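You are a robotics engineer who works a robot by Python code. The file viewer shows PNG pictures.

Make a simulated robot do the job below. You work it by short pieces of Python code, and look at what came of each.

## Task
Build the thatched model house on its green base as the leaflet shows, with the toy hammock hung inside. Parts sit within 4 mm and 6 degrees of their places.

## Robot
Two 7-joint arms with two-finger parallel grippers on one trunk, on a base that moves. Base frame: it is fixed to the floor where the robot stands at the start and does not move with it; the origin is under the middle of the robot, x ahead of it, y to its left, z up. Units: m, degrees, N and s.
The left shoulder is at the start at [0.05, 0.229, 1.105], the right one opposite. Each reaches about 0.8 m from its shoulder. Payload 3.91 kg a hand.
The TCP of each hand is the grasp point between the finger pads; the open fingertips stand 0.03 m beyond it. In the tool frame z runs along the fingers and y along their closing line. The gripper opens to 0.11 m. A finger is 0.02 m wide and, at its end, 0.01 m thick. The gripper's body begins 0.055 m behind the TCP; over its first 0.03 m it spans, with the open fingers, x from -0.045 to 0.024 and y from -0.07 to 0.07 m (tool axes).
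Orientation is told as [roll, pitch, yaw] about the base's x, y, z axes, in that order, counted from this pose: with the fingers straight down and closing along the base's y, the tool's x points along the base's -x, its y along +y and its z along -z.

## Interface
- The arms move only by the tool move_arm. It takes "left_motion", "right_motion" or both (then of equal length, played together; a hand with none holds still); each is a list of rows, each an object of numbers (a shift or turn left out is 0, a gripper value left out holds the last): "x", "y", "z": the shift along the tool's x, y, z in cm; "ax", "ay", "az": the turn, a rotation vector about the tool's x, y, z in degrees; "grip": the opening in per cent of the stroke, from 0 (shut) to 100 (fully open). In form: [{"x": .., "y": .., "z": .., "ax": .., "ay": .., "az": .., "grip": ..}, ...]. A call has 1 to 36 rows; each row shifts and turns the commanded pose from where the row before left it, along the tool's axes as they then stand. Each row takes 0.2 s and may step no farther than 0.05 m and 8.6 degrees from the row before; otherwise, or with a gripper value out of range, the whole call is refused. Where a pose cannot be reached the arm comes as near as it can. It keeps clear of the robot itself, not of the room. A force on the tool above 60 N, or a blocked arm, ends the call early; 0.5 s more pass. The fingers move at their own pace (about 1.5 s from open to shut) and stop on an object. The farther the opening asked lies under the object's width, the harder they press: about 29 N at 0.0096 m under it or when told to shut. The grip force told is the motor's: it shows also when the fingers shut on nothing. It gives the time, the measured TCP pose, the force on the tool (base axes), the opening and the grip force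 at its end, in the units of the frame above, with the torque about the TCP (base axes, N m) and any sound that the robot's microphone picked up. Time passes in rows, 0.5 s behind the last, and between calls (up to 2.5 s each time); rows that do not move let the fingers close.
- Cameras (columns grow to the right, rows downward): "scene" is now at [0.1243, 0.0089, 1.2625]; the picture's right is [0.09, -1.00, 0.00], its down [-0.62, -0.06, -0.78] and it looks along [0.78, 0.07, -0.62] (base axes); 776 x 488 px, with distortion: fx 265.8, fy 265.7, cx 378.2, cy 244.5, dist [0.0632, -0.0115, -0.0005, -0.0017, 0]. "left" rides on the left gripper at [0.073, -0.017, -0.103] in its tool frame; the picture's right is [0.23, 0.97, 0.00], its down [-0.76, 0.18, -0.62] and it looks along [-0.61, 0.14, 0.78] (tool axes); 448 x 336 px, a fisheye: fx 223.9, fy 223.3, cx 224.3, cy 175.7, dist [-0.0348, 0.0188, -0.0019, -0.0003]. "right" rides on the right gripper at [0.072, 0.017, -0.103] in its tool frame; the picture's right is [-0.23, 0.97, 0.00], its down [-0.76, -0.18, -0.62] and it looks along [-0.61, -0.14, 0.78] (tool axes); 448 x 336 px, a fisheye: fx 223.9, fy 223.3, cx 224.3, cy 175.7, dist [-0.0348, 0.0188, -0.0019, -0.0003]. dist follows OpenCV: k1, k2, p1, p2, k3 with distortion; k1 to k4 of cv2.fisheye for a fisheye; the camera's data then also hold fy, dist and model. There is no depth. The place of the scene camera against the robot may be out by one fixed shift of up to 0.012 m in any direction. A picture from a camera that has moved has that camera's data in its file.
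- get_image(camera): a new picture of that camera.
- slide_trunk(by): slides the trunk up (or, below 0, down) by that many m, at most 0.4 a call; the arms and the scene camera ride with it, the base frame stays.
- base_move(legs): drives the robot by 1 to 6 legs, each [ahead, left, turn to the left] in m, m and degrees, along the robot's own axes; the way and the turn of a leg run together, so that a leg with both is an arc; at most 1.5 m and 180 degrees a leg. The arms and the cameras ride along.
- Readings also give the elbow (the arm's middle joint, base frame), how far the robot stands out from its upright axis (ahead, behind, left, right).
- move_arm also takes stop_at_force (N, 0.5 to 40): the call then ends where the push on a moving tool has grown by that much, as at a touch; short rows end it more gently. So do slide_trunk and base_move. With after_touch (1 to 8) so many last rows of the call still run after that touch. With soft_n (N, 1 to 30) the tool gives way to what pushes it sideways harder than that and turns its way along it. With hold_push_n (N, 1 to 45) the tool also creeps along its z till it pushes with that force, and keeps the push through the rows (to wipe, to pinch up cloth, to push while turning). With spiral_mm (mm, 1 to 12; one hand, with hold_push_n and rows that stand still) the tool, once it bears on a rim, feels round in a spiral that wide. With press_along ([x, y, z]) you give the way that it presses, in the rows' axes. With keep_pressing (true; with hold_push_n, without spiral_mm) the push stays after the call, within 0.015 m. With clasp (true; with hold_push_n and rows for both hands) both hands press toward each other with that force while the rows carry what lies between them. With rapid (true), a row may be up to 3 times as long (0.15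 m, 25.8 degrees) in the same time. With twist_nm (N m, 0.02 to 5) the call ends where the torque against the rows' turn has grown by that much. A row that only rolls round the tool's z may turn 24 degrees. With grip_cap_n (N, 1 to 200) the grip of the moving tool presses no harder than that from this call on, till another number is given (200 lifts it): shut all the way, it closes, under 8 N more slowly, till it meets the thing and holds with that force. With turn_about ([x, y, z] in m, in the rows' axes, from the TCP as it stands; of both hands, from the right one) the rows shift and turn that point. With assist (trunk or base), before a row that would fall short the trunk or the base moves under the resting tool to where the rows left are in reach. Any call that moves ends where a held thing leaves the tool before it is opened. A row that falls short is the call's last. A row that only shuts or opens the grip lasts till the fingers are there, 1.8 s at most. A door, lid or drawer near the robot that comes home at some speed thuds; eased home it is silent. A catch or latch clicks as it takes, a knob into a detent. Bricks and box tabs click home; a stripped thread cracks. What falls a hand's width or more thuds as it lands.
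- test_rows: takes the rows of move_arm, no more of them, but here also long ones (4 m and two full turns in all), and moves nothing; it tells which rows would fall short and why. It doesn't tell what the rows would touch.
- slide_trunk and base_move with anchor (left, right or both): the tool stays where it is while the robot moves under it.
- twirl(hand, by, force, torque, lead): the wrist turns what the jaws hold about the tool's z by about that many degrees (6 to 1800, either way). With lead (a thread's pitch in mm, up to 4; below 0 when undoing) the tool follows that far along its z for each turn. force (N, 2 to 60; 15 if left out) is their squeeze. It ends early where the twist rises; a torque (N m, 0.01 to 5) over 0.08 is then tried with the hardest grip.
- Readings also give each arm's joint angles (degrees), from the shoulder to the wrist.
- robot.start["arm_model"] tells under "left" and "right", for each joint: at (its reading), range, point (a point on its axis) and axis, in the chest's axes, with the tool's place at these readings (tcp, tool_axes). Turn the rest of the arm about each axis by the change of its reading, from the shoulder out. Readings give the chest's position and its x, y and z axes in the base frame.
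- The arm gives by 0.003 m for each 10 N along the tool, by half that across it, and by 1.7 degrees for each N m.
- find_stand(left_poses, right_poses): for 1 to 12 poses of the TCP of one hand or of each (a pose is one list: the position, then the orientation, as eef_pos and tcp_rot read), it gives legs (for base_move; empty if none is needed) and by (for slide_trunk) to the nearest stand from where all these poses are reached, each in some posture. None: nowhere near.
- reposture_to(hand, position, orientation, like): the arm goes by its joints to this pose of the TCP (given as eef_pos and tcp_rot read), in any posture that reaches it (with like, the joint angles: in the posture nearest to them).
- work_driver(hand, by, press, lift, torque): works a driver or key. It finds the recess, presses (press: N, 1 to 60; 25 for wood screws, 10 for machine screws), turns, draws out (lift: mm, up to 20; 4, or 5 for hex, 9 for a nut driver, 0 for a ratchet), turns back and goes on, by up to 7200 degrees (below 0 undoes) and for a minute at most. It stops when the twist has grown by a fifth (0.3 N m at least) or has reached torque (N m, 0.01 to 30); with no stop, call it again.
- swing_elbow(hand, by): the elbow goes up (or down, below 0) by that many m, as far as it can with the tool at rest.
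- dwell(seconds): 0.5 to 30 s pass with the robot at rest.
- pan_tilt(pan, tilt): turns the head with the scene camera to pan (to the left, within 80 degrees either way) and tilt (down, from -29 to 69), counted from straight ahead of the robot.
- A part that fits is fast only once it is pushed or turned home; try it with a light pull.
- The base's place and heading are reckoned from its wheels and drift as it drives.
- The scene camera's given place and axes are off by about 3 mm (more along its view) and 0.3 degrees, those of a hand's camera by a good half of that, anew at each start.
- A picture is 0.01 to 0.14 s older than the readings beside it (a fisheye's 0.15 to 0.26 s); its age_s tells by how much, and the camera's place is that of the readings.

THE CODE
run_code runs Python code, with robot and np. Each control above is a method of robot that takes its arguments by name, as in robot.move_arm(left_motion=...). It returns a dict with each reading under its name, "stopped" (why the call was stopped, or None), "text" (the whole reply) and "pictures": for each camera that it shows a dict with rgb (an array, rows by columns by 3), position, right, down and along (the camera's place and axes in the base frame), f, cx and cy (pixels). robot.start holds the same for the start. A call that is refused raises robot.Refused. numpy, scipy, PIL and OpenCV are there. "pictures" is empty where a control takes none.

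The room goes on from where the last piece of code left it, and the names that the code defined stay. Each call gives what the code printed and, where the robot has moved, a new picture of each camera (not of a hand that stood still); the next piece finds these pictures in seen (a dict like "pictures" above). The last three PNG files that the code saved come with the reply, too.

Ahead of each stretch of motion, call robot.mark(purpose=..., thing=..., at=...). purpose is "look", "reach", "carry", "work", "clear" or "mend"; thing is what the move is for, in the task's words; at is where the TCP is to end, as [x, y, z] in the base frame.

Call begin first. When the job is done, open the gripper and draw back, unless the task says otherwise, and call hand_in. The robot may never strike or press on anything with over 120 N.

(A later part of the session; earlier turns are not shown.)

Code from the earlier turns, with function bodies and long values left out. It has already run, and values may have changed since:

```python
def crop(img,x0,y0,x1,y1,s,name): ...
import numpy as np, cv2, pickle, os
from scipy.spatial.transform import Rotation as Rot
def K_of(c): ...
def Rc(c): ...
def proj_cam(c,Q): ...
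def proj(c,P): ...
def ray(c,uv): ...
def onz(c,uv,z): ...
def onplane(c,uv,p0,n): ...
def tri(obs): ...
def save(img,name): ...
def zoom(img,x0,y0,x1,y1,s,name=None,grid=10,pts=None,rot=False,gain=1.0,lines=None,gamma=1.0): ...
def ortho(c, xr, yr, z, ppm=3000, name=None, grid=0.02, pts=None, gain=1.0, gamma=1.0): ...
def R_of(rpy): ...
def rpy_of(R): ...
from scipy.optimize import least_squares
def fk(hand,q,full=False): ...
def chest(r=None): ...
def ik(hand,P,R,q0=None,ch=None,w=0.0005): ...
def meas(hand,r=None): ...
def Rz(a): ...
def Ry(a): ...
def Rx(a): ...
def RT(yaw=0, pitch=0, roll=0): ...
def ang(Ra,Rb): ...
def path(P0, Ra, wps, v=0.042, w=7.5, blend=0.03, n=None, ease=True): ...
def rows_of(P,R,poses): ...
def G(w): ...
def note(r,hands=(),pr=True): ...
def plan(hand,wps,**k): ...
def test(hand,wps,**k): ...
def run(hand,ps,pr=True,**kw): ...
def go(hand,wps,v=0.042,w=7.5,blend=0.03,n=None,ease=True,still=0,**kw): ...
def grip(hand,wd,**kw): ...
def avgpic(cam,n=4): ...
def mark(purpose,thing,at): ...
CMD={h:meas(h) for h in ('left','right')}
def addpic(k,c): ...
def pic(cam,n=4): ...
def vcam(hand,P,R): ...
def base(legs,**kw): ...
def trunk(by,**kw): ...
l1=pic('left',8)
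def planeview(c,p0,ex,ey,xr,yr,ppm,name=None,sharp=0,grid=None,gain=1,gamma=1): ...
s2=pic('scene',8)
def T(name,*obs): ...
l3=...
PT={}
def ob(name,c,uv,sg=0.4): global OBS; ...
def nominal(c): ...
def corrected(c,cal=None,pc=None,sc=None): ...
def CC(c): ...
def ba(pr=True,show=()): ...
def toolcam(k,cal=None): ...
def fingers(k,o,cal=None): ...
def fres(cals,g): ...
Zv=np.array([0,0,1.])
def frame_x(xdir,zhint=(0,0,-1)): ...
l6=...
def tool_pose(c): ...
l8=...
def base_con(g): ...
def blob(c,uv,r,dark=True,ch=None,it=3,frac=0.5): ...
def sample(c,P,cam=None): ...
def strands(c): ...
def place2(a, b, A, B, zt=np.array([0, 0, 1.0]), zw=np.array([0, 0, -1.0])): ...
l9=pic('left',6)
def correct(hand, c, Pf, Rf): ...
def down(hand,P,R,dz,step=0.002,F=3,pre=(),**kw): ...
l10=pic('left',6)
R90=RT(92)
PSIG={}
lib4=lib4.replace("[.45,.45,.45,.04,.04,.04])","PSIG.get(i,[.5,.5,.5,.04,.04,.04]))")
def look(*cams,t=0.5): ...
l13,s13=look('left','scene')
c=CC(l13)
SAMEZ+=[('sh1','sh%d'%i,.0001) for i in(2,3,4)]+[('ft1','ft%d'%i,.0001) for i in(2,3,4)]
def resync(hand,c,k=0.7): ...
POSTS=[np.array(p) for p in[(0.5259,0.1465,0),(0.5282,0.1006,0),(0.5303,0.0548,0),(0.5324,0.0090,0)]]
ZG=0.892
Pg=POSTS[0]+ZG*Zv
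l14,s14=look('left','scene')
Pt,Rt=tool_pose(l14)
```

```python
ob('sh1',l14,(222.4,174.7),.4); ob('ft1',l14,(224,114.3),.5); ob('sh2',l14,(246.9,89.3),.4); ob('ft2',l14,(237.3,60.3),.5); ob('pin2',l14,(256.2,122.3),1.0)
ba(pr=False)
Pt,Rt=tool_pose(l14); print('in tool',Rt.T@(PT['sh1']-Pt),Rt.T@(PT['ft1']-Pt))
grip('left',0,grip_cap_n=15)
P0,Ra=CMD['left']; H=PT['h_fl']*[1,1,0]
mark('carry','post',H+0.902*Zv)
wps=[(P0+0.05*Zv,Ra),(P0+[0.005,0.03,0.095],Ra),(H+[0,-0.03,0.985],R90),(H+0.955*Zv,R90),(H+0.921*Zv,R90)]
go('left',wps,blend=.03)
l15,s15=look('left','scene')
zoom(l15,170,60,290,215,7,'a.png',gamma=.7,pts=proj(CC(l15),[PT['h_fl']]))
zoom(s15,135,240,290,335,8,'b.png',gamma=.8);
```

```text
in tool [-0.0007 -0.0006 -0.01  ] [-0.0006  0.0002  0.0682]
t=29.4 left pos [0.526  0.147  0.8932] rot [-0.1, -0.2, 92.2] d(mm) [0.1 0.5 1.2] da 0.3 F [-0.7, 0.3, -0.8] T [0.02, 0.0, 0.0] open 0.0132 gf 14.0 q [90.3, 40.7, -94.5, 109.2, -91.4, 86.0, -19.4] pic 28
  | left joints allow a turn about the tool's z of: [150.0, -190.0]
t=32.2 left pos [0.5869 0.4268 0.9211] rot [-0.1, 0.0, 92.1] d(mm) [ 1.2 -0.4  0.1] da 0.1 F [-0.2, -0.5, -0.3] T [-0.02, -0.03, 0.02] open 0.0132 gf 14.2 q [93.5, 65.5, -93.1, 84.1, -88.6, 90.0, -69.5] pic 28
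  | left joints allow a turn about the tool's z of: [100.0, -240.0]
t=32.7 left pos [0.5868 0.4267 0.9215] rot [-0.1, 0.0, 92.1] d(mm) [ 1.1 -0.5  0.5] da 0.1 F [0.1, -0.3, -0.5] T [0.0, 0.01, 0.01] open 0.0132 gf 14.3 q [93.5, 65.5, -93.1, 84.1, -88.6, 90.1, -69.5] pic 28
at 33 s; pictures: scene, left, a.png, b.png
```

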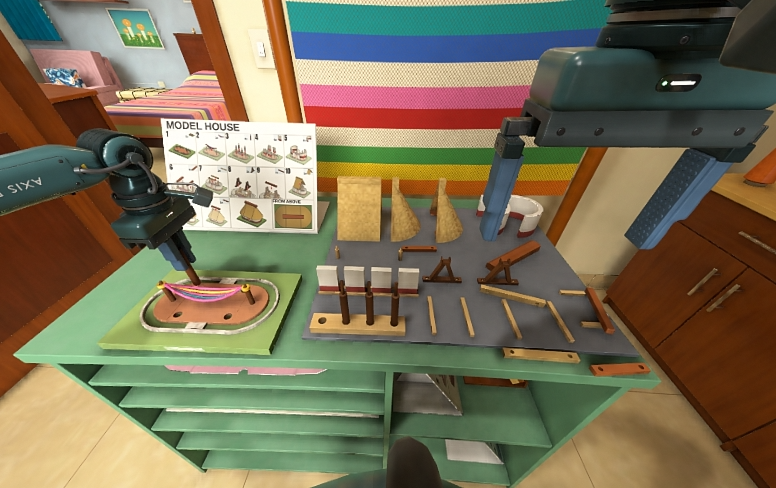

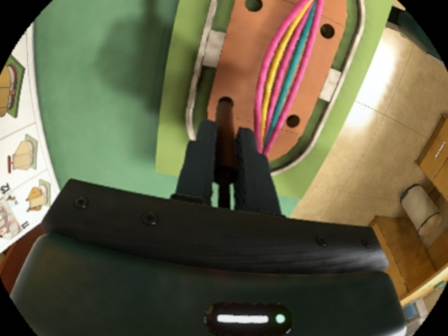

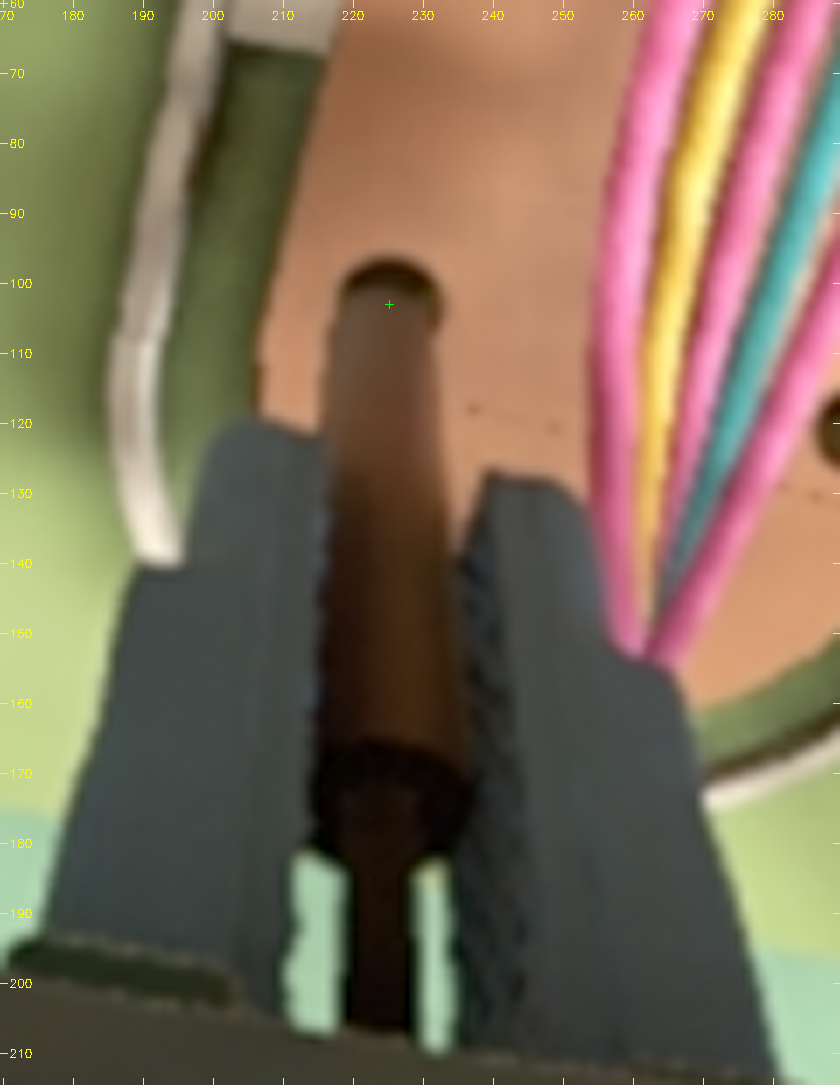

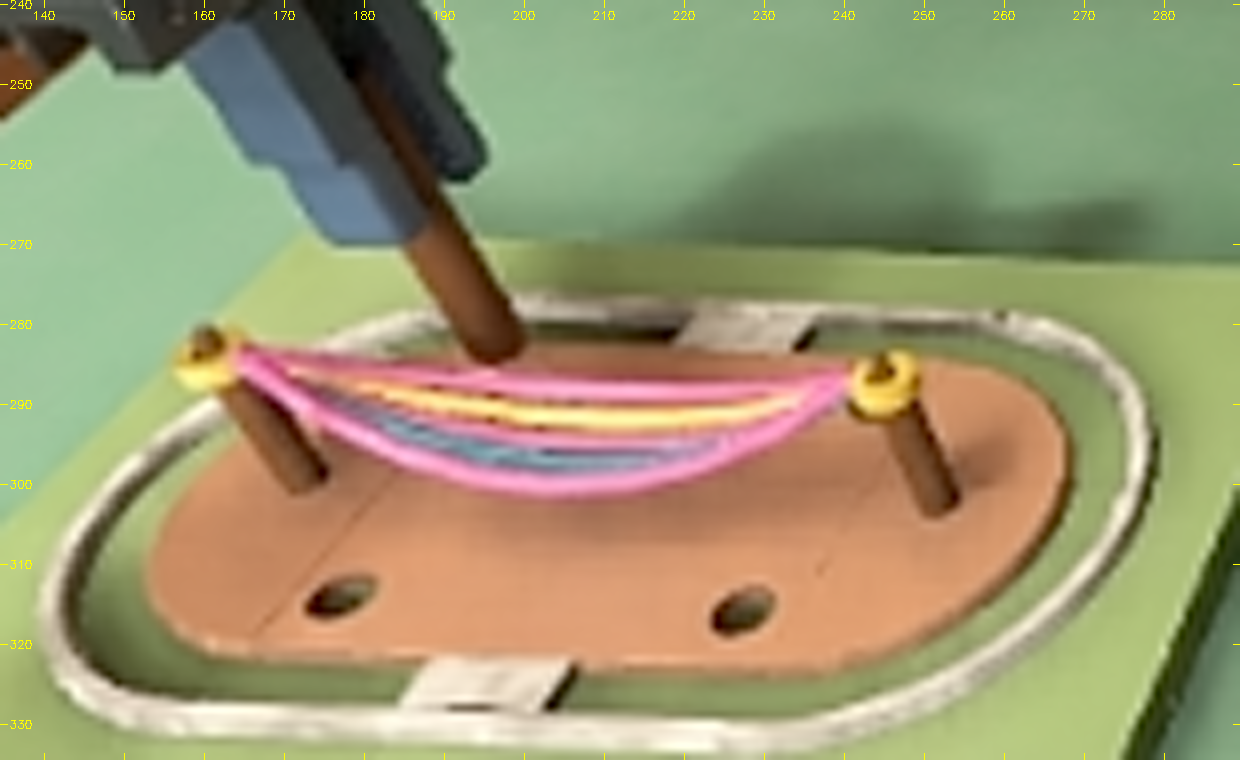

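```python
def circ(C,r,ax=(0,0,1.),n=40):
    ax=np.array(ax,float); a=np.cross(ax,[1,0,0] if abs(ax[0])<.9 else [0,1,0]); a/=np.linalg.norm(a); b=np.cross(ax,a)
    t=np.linspace(0,2*np.pi,n+1); return np.array(C)+r*(np.outer(np.cos(t),a)+np.outer(np.sin(t),b))
ob('h_nl',l15,blob(l15,(293,121.3),10,ch=(1,-.5,-.3))[0],.2); ob('h_nr',l15,blob(l15,(327.7,31),11,ch=(1,-.5,-.3))[0],.25); ob('h_fl',l15,(225.2,103.3),.5)
ba(show=('h_',))
c=CC(l15); tc=toolcam('left'); Pt,Rt=tool_pose(l15)
print('hole in tool',Rt.T@(PT['h_fl']-Pt))
L=[proj(c,circ(PT['h_fl'],.007)),proj(tc,circ((-.0006,0,.085),.0062)),proj(tc,circ((-.0006,0,-.010),.0062))]
a=zoom(l15,205,85,245,125,16,gamma=.6,lines=L); b=zoom(l15,205,155,245,195,16,gamma=.4,lines=L)
a2=zoom(l15,205,85,245,125,16,gamma=.6)
cs=CC(s15)
b2=zoom(s15,175,258,215,298,16,lines=[proj(cs,circ(Pt+Rt@np.array([-.0006,0,.085]),.0062)),proj(cs,circ(Pt+Rt@np.array([-.0006,0,.04]),.0062))])
save(np.vstack([np.hstack([a,b]),np.hstack([a2,b2])]),'a.png')
```

```text
scene [-2.76 -0.78 -1.96  0.5  -0.06 -0.  ] +- [1.39 1.26 1.63 0.18 0.1  0.1 ]
left [-3.87  0.83  3.47 -0.18  0.04 -0.01] +- [0.52 0.27 0.92 0.1  0.09 0.08]
right [-2.5   0.46  0.52 -0.35  0.05  0.08] +- [0.57 0.42 0.91 0.14 0.11 0.11]
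stands {0: [1.02, -0.56, -0.0], 1: [0.0, 0.0, 0.0]}
h_nr [0.5204 0.3292 0.8252] +- [0.3 0.4 1.1] [(7, [-0.1, -0.1]), (4, [-0.1, 0.1]), (0, [-0.1, 0.2]), (2, [0.2, -0.1]), (16, [-0.1, -0.2]), (18, [-0.0, 0.0]), (26, [-0.2, 0.2]), (20, [0.1, 0.0]), (30, [-0.1, -0.0])]
h_nl [0.5177 0.4253 0.8252] +- [0.4 0.5 1.1] [(7, [0.2, -0.3]), (4, [-0.0, 0.2]), (0, [0.1, -0.2]), (18, [0.1, 0.1]), (30, [0.1, 0.0])]
h_fl [0.5857 0.4272 0.8252] +- [0.4 0.5 1.1] [(7, [0.2, -0.2]), (4, [-0.2, 0.1]), (0, [-0.1, 0.0]), (2, [0.0, 0.2]), (30, [0.0, -0.2])]
h_fr [0.5884 0.3311 0.8252] +- [0.3 0.4 1.1] [(7, [-0.1, -0.3]), (4, [-0.1, 0.1]), (0, [0.1, 0.0]), (2, [0.2, 0.0]), (16, [-0.0, 0.0]), (18, [0.1, -0.1]), (20, [-0.0, -0.0])]
e2_far [ 0.7664 -0.0196  0.8553] +- [0.6 0.7 1.7] [(11, [0.0, -0.1]), (10, [-1.7, -1.4]), (12, [0.0, 0.0])]
hole in tool [-0.0004  0.0012  0.0962]
at 33 s; pictures: a.png
```

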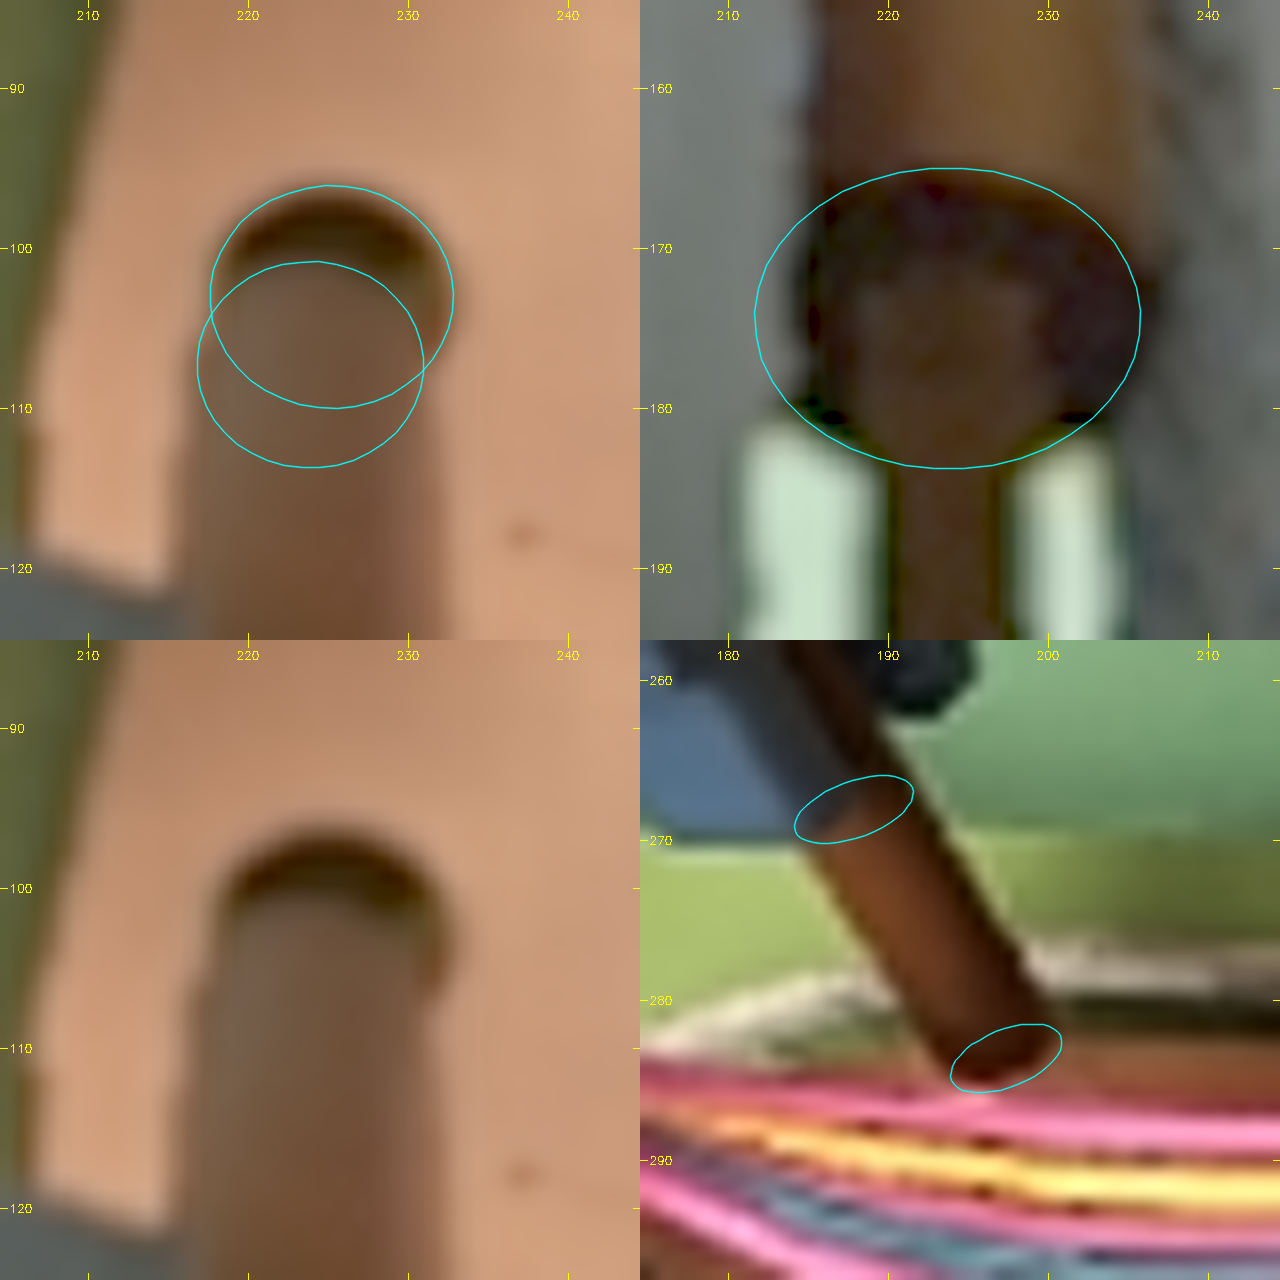

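```python
FOOT=np.array([-0.0005,0.0001,0.085])
resync('left',l15,1.0)
P0,Ra=CMD['left']; P1=PT['h_fl']-Ra@FOOT
print((P1-P0)*1000)
r=down('left',P1+0.003*Zv,Ra,0.026,step=0.003,F=4,pre=[(P1+0.007*Zv,Ra,None),(P1+0.003*Zv,Ra,None)])
l16,s16=look('left','scene')
Pt,Rt=tool_pose(l16); print('foot',Pt+Rt@FOOT,'hole',PT['h_fl'])
zoom(l16,170,60,290,215,7,'a.png',gamma=.7,pts=proj(CC(l16),[PT['h_fl']]));
```

```text
resync [ 0.8 -0.3  0.4] [-0.01 -0.25  0.01]
[ -1.0527  -0.1563 -11.2443]
t=35.9 left pos [0.5853 0.4268 0.8891] rot [-0.2, 0.0, 92.1] d(mm) [0. 0. 0.] da 0.0 F [-1.0, -0.9, -0.4] T [0.03, -0.02, 0.0] open 0.0132 gf 14.0 q [89.9, 65.6, -93.9, 84.3, -89.7, 85.9, -69.3] pic 30
STOPPED stopped in row 11 (left hand): the force on the tool changed by as much as was asked; the commanded pose now lies on the row's line, as far along as the tool got
  | left joints allow a turn about the tool's z of: [100.0, -240.0] | stopped in row 11 (left hand): the force on the tool changed by as much as was asked; the commanded pose now lies on the row's line, as far along as the tool got
t=36.4 left pos [0.5853 0.4268 0.8891] rot [-0.2, 0.0, 92.1] d(mm) [-0.1  0.1  0. ] da 0.1 F [-0.1, -0.1, 1.0] T [-0.02, -0.01, -0.04] open 0.0132 gf 14.5 q [89.9, 65.6, -93.9, 84.3, -89.7, 85.9, -69.3] pic 30
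foot [0.5853 0.4274 0.8053] hole [0.5857 0.4272 0.8252]
at 36 s; pictures: scene, left, a.png
```

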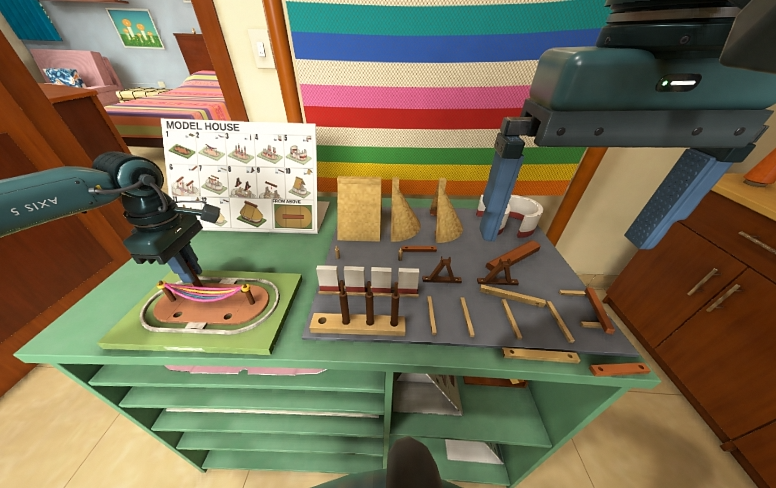

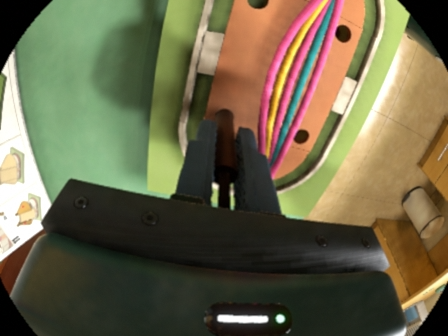

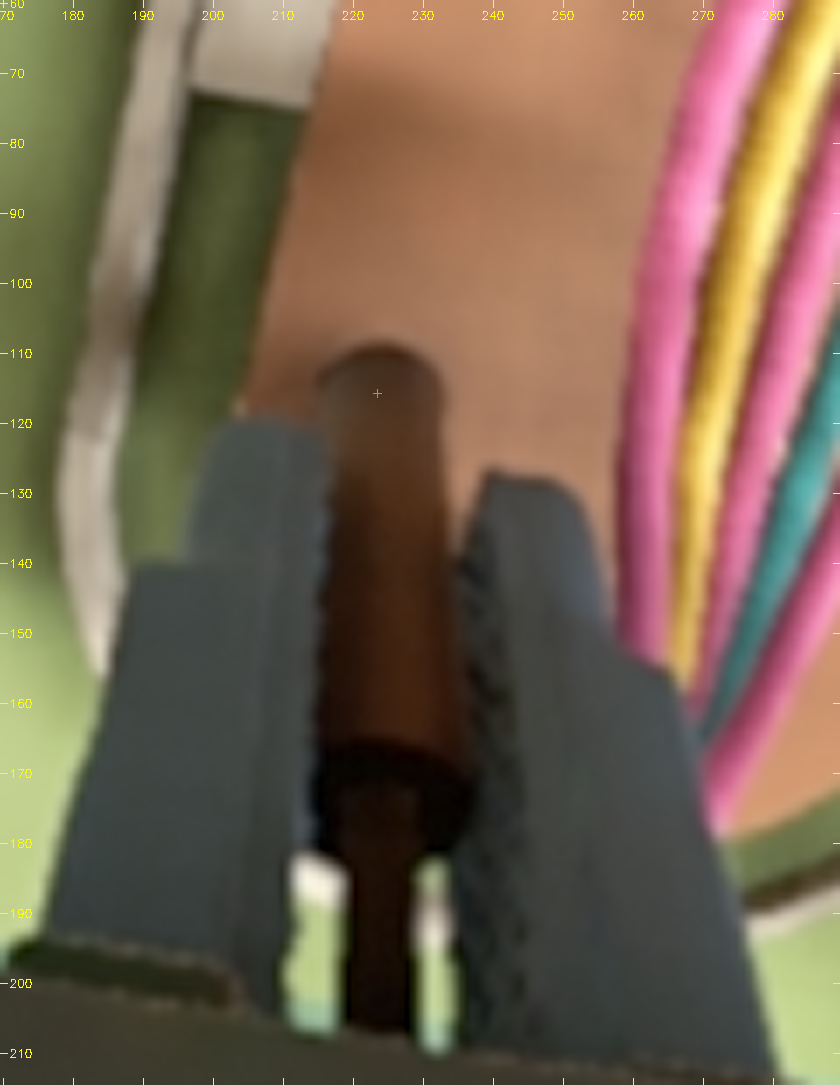

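```python
P0,Ra=CMD['left']
mark('work','post',P0)
r=run('left',[(P0-0.001*i*Zv,Ra,None) for i in range(1,6)],stop_at_force=10)
print(r['text'][-400:])
CMD['left']=(np.array([P0[0],P0[1],meas('left')[0][2]]),Ra)
r=run('left',[(P0+0.001*Zv,Ra,None),(P0+0.002*Zv,Ra,None)]+[(P0+0.002*Zv,Ra,None)]*3)
l17=pic('left',4)
zoom(l17,170,60,290,215,7,'a.png',gamma=.7);
```

```text
t=37.6 left pos [0.5854 0.4267 0.8889] rot [-0.3, 0.0, 92.1] d(mm) [-0.  -0.   4.8] da 0.1 F [-1.0, 0.8, 9.6] T [0.06, 0.07, -0.03] open 0.0132 gf 14.1 q [89.8, 65.5, -93.8, 84.2, -89.8, 85.7, -69.3] pic 32
  | left joints allow a turn about the tool's z of: [100.0, -240.0]
, 115.5, -93.3]
right_elbow: [0.3945, -0.396, 1.1938]
left joints allow a turn about the tool's z of: [100.0, -240.0]
trunk travel left (down, up): [-0.321, 0.182]
robot x, y, heading: [0.1019, -0.0033, 0.2]
stands out: [0.543, 0.295, 0.56, 0.465]
chest position: [0.0996, 0.0002, 1.102]
chest axes: [[1.0, 0.0016, 0.0008], [-0.0016, 1.0, 0.0006], [-0.0008, -0.0006, 1.0]]
head pan, tilt: [5.4, 38.5]
t=38.7 left pos [0.5855 0.4266 0.889 ] rot [-0.2, 0.0, 92.1] d(mm) [ 0.1 -0.1 -2.1] da 0.1 F [-0.6, 0.9, 6.2] T [0.02, 0.02, 0.04] open 0.0132 gf 14.7 q [89.8, 65.5, -93.8, 84.2, -89.8, 85.8, -69.3] pic 32
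  | left joints allow a turn about the tool's z of: [100.0, -240.0]
at 39 s; pictures: scene, a.png
```

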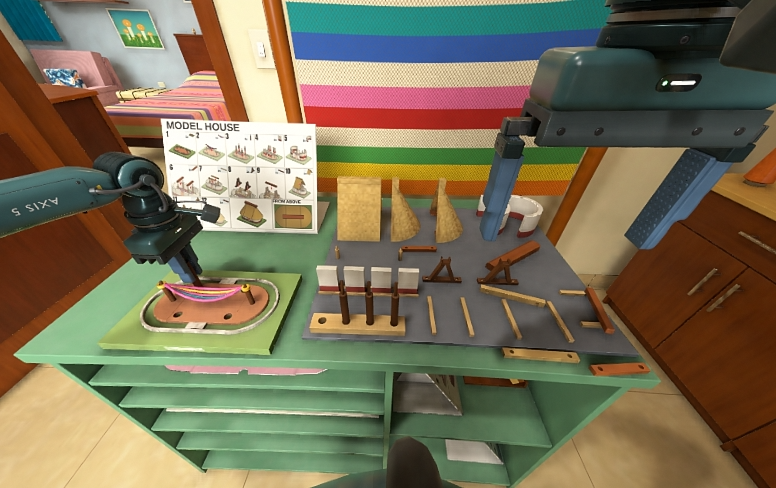

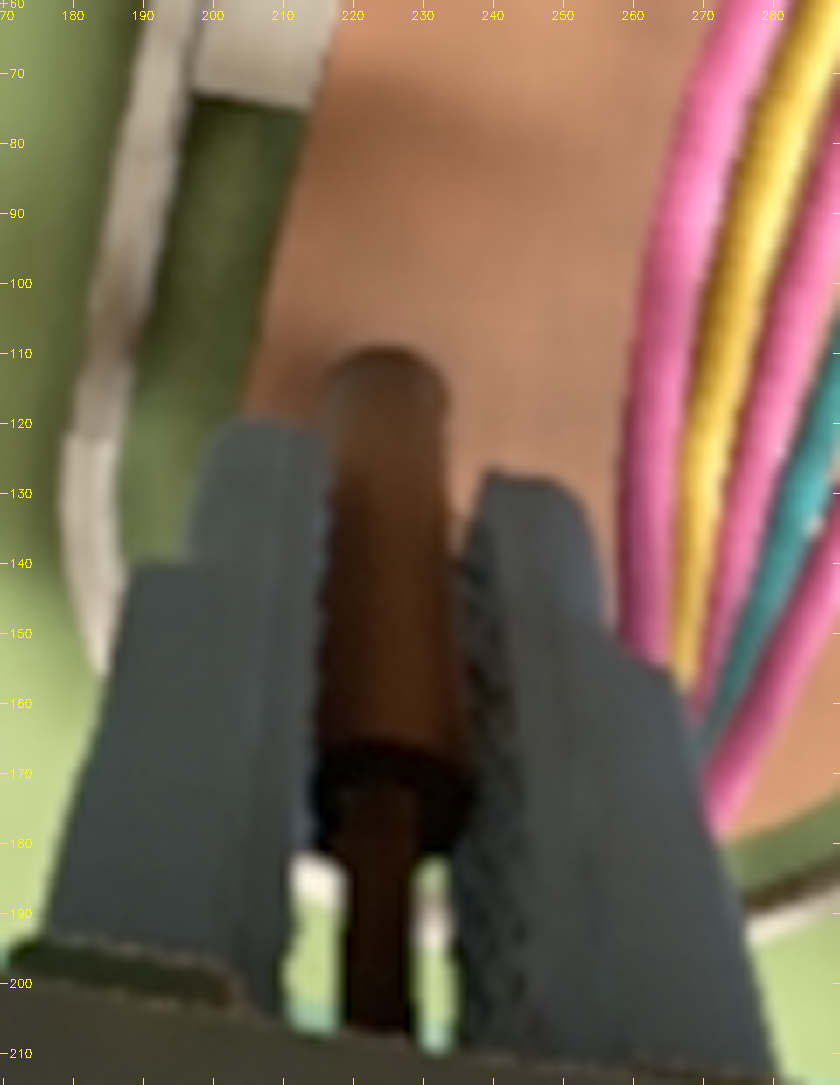

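```python
CMD['left']=(P0-0.0028*Zv,Ra)
r=run('left',[(P0,Ra,None),(P0+0.002*Zv,Ra,None)]+[(P0+0.002*Zv,Ra,None)]*3)
l17=pic('left',4)
print(tool_pose(l17)[0],tool_pose(l16)[0])
save(np.hstack([zoom(l16,200,95,250,195,8,gamma=.6),zoom(l17,200,95,250,195,8,gamma=.6)]),'a.png')
```

```text
t=39.8 left pos [0.5845 0.4261 0.8903] rot [-0.2, 0.1, 92.1] d(mm) [-0.9 -0.6 -0.8] da 0.1 F [0.3, 0.1, -0.1] T [0.01, -0.01, 0.0] open 0.0132 gf 14.1 q [89.9, 65.7, -93.7, 84.4, -89.7, 86.1, -69.3] pic 34
  | left joints allow a turn about the tool's z of: [100.0, -240.0]
[0.5842 0.4267 0.8913] [0.5851 0.427  0.8903]
at 40 s; pictures: scene, a.png
```

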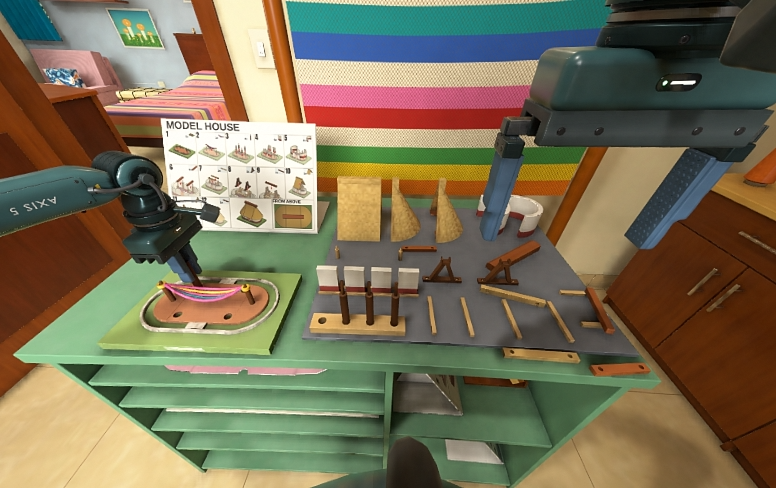

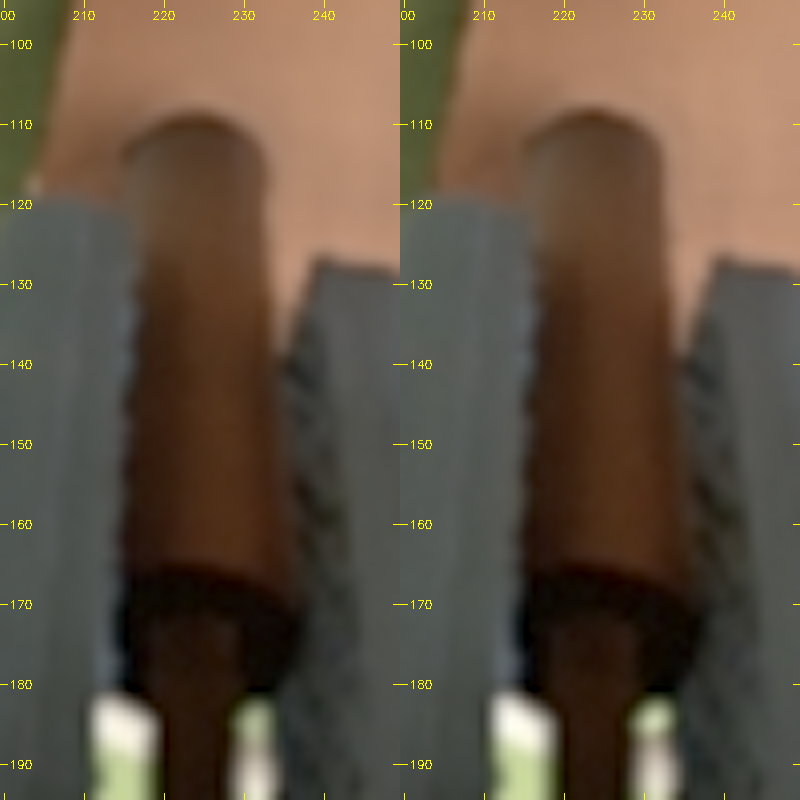

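```python
def release(hand,wd,thing,at):
    mark('clear',thing,at); return grip(hand,wd,pr=False)
def fetch_post(i):
    P0,Ra=CMD['left']; Pg=POSTS[i]+ZG*Zv
    top=0.982
    mark('reach','post',Pg)
    wps=[(np.r_[P0[:2],0.955],Ra),(np.r_[P0[:2]+[0,-0.01],top+0.004],Ra),(np.r_[Pg[:2]+[0,0.012],top+0.004],R90,G(0.03)),(np.r_[Pg[:2],0.955],R90,G(0.03)),(Pg,R90,G(0.03))]
    go('left',wps,blend=.018)
    c,s=look('left','scene')
    Pt,Rt=tool_pose(c); sh=POSTS[i]+0.9024*Zv; ft=POSTS[i]+0.825*Zv
    print('post in tool',Rt.T@(sh-Pt),Rt.T@(ft-Pt))
    zoom(c,180,90,270,215,8,'a.png',gamma=.55,lines=[proj(CC(c),circ(sh,.0062)),proj(CC(c),circ(ft,.0068))])
    zoom(s,135,230,290,335,8,'b.png',gamma=.8)
    return c,s
run('left',[(P0+[0.0005,0.0003,-0.0003],Ra,None)],pr=False)
release('left',0.020,'post',P0+0.09*Zv)
l18,s18=fetch_post(1)
```

```text
t=44.3 left pos [0.5278 0.0996 0.8928] rot [-0.1, 0.1, 92.1] d(mm) [-0.4 -1.   0.8] da 0.2 F [1.1, 0.5, -0.3] T [0.02, -0.03, -0.04] open 0.0303 gf 0.2 q [90.3, 32.8, -93.9, 105.8, -90.8, 86.3, -15.0] pic 35
  | left joints allow a turn about the tool's z of: [150.0, -180.0]
t=44.8 left pos [0.5277 0.0997 0.8931] rot [-0.1, 0.1, 92.1] d(mm) [-0.5 -0.9  1.1] da 0.2 F [-0.6, -0.6, 0.7] T [0.02, -0.02, 0.0] open 0.0303 gf 0.1 q [90.3, 32.8, -93.9, 105.8, -90.8, 86.3, -15.0] pic 35
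post in tool [-0.0009 -0.0015 -0.0084] [-0.0009 -0.0013  0.069 ]
at 45 s; pictures: scene, left, a.png, b.png
```

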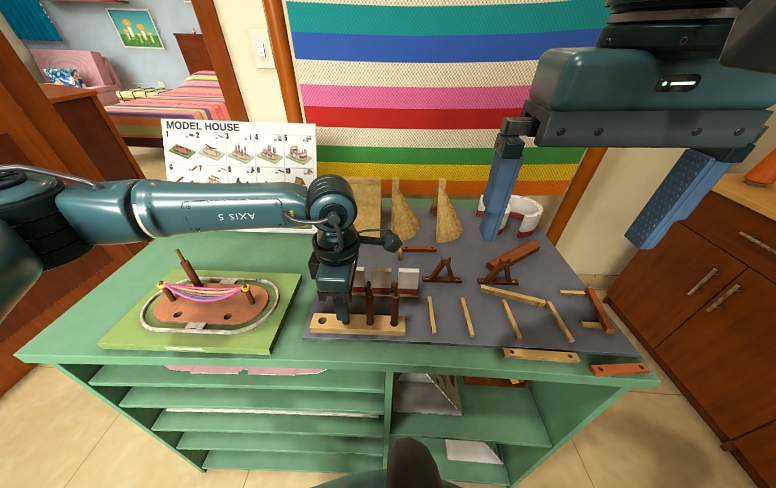

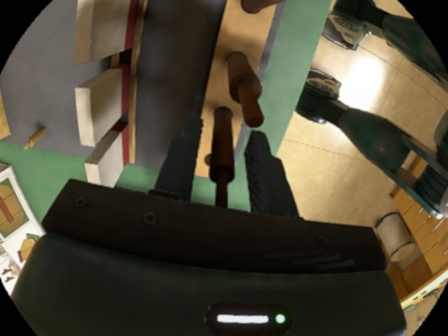

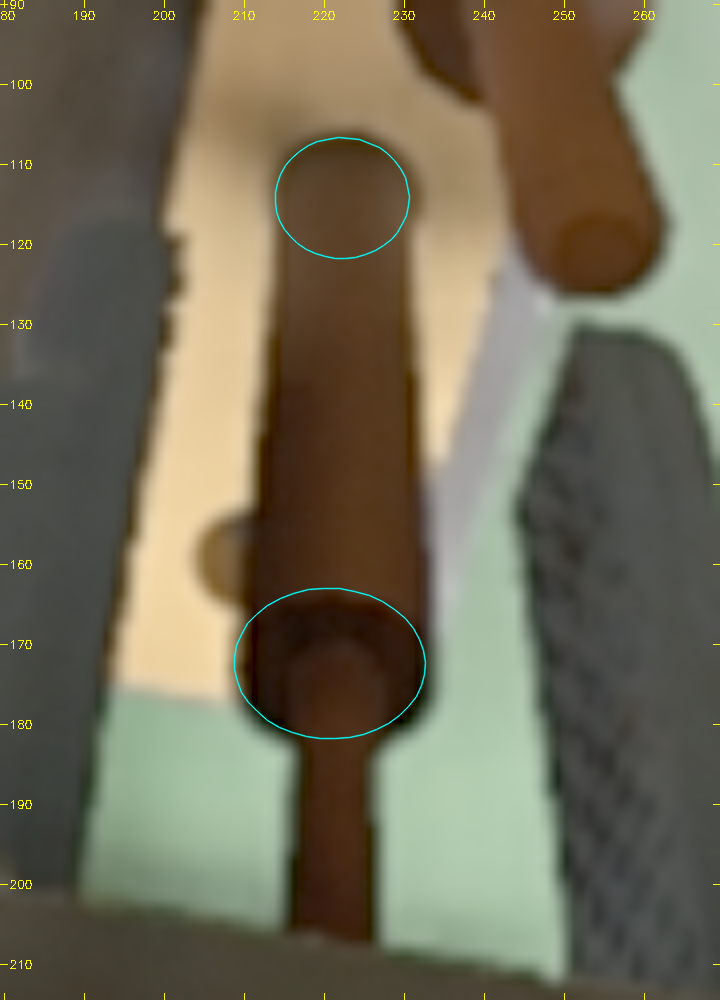

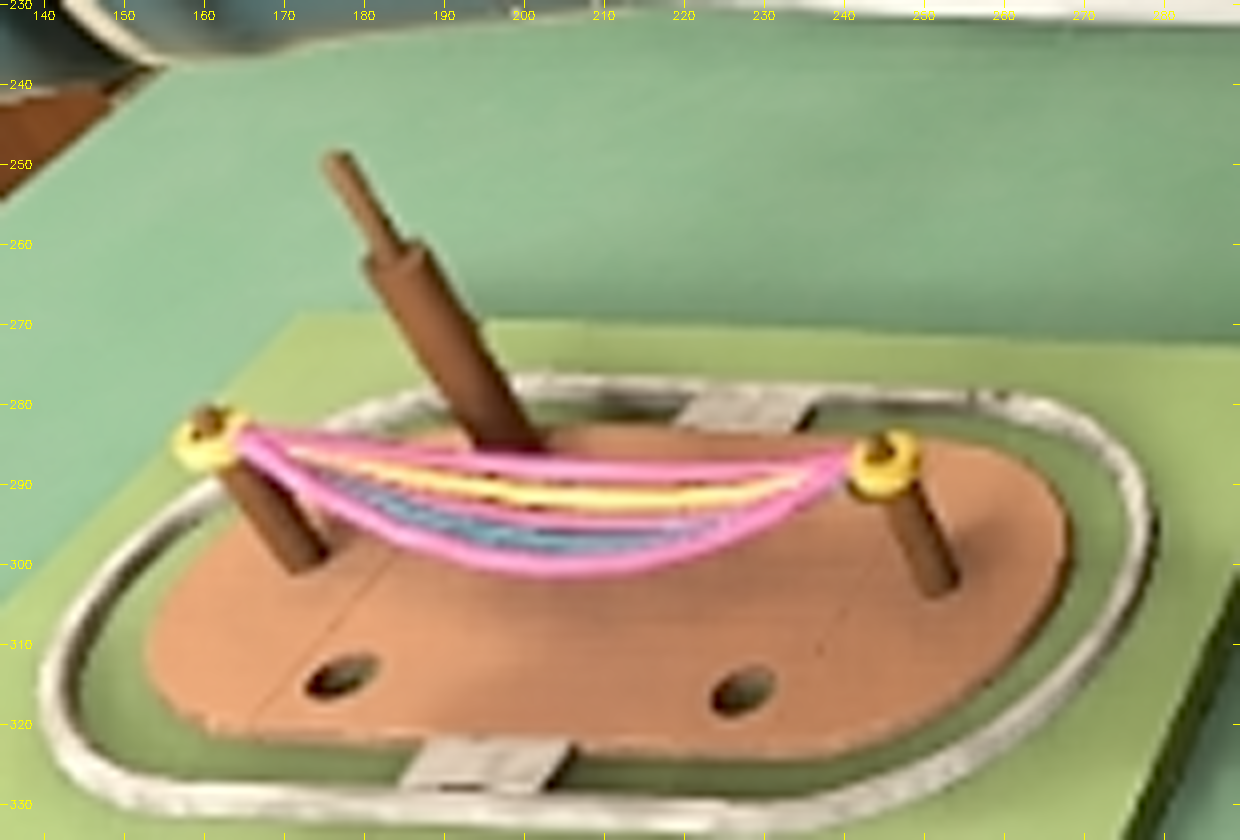

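```python
lib5 = r'''
def edges(img,uv,nrm,w=2.5,ch=None,sign=0):
    t=np.arange(-w-.5,w+.51,0.25)
    X=(uv[:,0:1]+nrm[:,0:1]*t).astype(np.float32); Y=(uv[:,1:2]+nrm[:,1:2]*t).astype(np.float32)
    C=cv2.remap(img.astype(np.float32),X,Y,cv2.INTER_CUBIC)
    D=C[:,4:]-C[:,:-4]; tt=t[2:-2]
    if ch is not None:
        g=D@np.array(ch,float); g=np.abs(g) if sign==0 else np.clip(g*sign,0,None)
    else: g=np.linalg.norm(D,axis=2)
    i=np.argmax(g,1); off=np.zeros(len(uv)); st=g[np.arange(len(uv)),i]
    for k in range(len(uv)):
        j=i[k]
        if j==0 or j==g.shape[1]-1: st[k]=0; continue
        a,b=j,j
        while a>0 and g[k,a-1]>0.6*st[k] and g[k,a-1]<=g[k,a]*1.05: a-=1
        while b<g.shape[1]-1 and g[k,b+1]>0.6*st[k] and g[k,b+1]<=g[k,b]*1.05: b+=1
        ww=g[k,a:b+1]-0.55*st[k]; off[k]=(ww*tt[a:b+1]).sum()/max(ww.sum(),1e-9)
    H,W=img.shape[:2]; st[(uv[:,0]<3)|(uv[:,0]>W-4)|(uv[:,1]<3)|(uv[:,1]>H-4)]=0
    return off,st
def fitedges(model,x0,sig,ws=(3,2,1.5),minst=8,pr=True):
    # model(x) -> list of (camera, image, polyline of 3D points[, options])
    x=np.array(x0,float); x0=x.copy(); sig=np.array(sig,float)
    for w in ws:
        data=[]
        for m in model(x):
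            uv=proj(m[0],m[2]); tg=np.gradient(uv,axis=0); tg/=np.linalg.norm(tg,axis=1)[:,None]+1e-9
            n=np.c_[-tg[:,1],tg[:,0]]; o=dict(m[3]) if len(m)>3 else {}; wt=o.pop('wt',1.0); mk=o.pop('mask',None)
            off,st=edges(m[1],uv,n,w,**o); ok=st>minst
            if mk is not None: ok&=mk(uv)
            L=np.linalg.norm(np.diff(uv,axis=0),axis=1).mean()
            data.append((uv+n*off[:,None],n,ok*wt*min(1,np.sqrt(L/2))))
        def f(x_):
            e=[(x_-x0)/sig]
            for m,(q,n,ok) in zip(model(x_),data): e.append(((proj(m[0],m[2])-q)*n).sum(1)*ok/0.4)
            return np.concatenate(e)
        s=least_squares(f,x,loss='cauchy',f_scale=1.5,x_scale=sig); x=s.x
    sd=np.sqrt(np.diag(np.linalg.pinv(s.jac.T@s.jac)))
    if pr:
        res=[((proj(m[0],m[2])-q)*n).sum(1)[ok>0] for m,(q,n,ok) in zip(model(x),data)]
        print('fit',x.round(2),'+-',sd.round(2),'res',[(len(r_),round(float(np.median(r_)),1)) if len(r_) else 0 for r_ in res])
    return x
def seg(a,b,n=12): return np.linspace(np.array(a,float),np.array(b,float),n)
def cyl_sides(cam,A,B,r,n=12):
    A=np.array(A,float); B=np.array(B,float); d=np.cross(B-A,A-cam['position']); d/=np.linalg.norm(d)
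    return [seg(A+s*r*d,B+s*r*d,n) for s in(-1,1)]
def arc(C,r,a0,a1,n=14,ex=(1,0,0),ey=(0,1,0)):
    t=np.radians(np.linspace(a0,a1,n)); return np.array(C)+r*(np.outer(np.cos(t),ex)+np.outer(np.sin(t),ey))
def draw(model,x,c): return [proj(m[0],m[2]) for m in model(x) if m[1] is c['rgb']]
def hand_clear(hand,uv,o):
    # False where the fingers or the gripper body cover the picture
    t=toolcam(hand); ok=np.ones(len(uv),bool)
    for s in(-1,1):
        pts=[(x,s*(o/2+y),z) for x in(-.012,.012) for y,z in((0,.033),(.012,.033),(.022,.012),(.025,-.055),(0,-.055))]
        h=cv2.convexHull(proj(t,pts).astype(np.float32))
        ok&=np.array([cv2.pointPolygonTest(h,(float(u),float(v)),True)<-1.5 for u,v in uv])
    lim=188+(uv[:,0]-120)*0.17 if hand=='left' else 188+(328-uv[:,0])*0.17
    return ok&(uv[:,1]<lim-3)&(np.hypot(uv[:,0]-224,uv[:,1]-172)<240)
def holefit(c,name,r=0.0069,arcs=(0,360),cam=None):
    cam=CC(c); C=PT[name]
    mk=(lambda uv:hand_clear(c['cam'],uv,c['opening'])) if c['cam']!='scene' else None
    def m(x): return [(cam,c['rgb'],arc(C+np.r_[x[:2],0]*1e-3,r,arcs[0],arcs[1],28),dict(ch=(1,-.3,-.3),mask=mk))]
    x=fitedges(m,[0,0],[3,3]); return proj(cam,C+np.r_[x,0]*1e-3)[0]
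'''
open('lib5.py','w').write(lib5); exec(lib5)
def carry_post(hole):
    grip('left',0,grip_cap_n=15)
    P0,Ra=CMD['left']; H=PT[hole]*[1,1,0]
    mark('carry','post',H+0.89*Zv)
    wps=[(P0+0.05*Zv,Ra),(P0+[0.002,0.02,0.095],Ra),(H+[0,-0.02,0.987],R90),(H+0.955*Zv,R90),(H+0.920*Zv,R90)]
    go('left',wps,blend=.03)
    return look('left','scene')
def measure_post(c,hole,others,zf):
    tc=toolcam('left')
    def m(x):
        F=np.array([x[0],x[1],zf*1000])*1e-3; A=np.array([x[0]*.5,x[1]*.3,40])*1e-3
        return [(tc,c['rgb'],L,dict(ch=(1,0,0))) for L in cyl_sides(tc,A,A+(F-A)*.75,x[2]*1e-3)]+[(tc,c['rgb'],arc(F,x[2]*1e-3,-60,35))]
    x=fitedges(m,[-.5,0,6.2],[1,1,.2])
    for n in others: ob(n,c,holefit(c,n),.25)
    ob(hole,c,holefit(c,hole,arcs=(-160,-20)),.4)
    ba(pr=False); Pt,Rt=tool_pose(c); F=np.array([x[0]*1e-3,x[1]*1e-3,zf])
    print('foot',F,'hole in tool',Rt.T@(PT[hole]-Pt))
    L=draw(m,x,c)+[proj(CC(c),circ(PT[n],.0069)) for n in('h_nr','h_nl','h_fl','h_fr')]
    save(np.hstack([zoom(c,195,80,255,140,12,gamma=.6,lines=L),zoom(c,130,0,370,240,3,gamma=.7,lines=L,grid=20)]),'a.png')
    return F
l19,s19=carry_post('h_nl')
print(proj(CC(l19),[PT[n] for n in('h_nr','h_nl','h_fl','h_fr')]))
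F=measure_post(l19,'h_nl',[],0.0857)
```

```text
t=46.1 left pos [0.5283 0.1009 0.8931] rot [0.3, 0.2, 92.0] d(mm) [0.1 0.3 1.1] da 0.4 F [0.3, 0.2, -0.2] T [0.0, -0.05, 0.01] open 0.0132 gf 13.1 q [90.3, 32.7, -93.8, 105.4, -90.4, 86.4, -15.3] pic 36
  | left joints allow a turn about the tool's z of: [150.0, -180.0]
t=49.1 left pos [0.5179 0.4267 0.92  ] rot [0.3, 0.1, 92.1] d(mm) [0.2 1.4 0. ] da 0.3 F [0.4, -0.9, -0.7] T [0.02, -0.01, 0.02] open 0.0132 gf 13.0 q [88.8, 77.3, -87.7, 100.9, -89.8, 91.5, -64.3] pic 36
  | left joints allow a turn about the tool's z of: [100.0, -230.0]
t=49.6 left pos [0.5179 0.4249 0.9193] rot [0.3, 0.1, 92.1] d(mm) [ 0.2 -0.4 -0.7] da 0.3 F [-0.1, 0.4, -0.5] T [0.04, -0.02, 0.0] open 0.013 gf 12.8 q [88.9, 77.3, -87.6, 100.9, -89.8, 91.5, -64.3] pic 36
[[251.1907   2.992 ]
 [223.2365 103.3364]
 [151.3109  90.4202]
 [169.213  -11.6412]]
fit [ 3.1  -1.23  6.41] +- [0.22 0.14 0.1 ] res [(10, 0.1), (8, 0.2), (14, 0.0)]
fit [-0.84 -0.38] +- [0.2  0.16] res [(28, 0.0)]
foot [ 0.0031 -0.0012  0.0857] hole in tool [-0.0003  0.      0.0951]
at 50 s; pictures: scene, left, a.png
```

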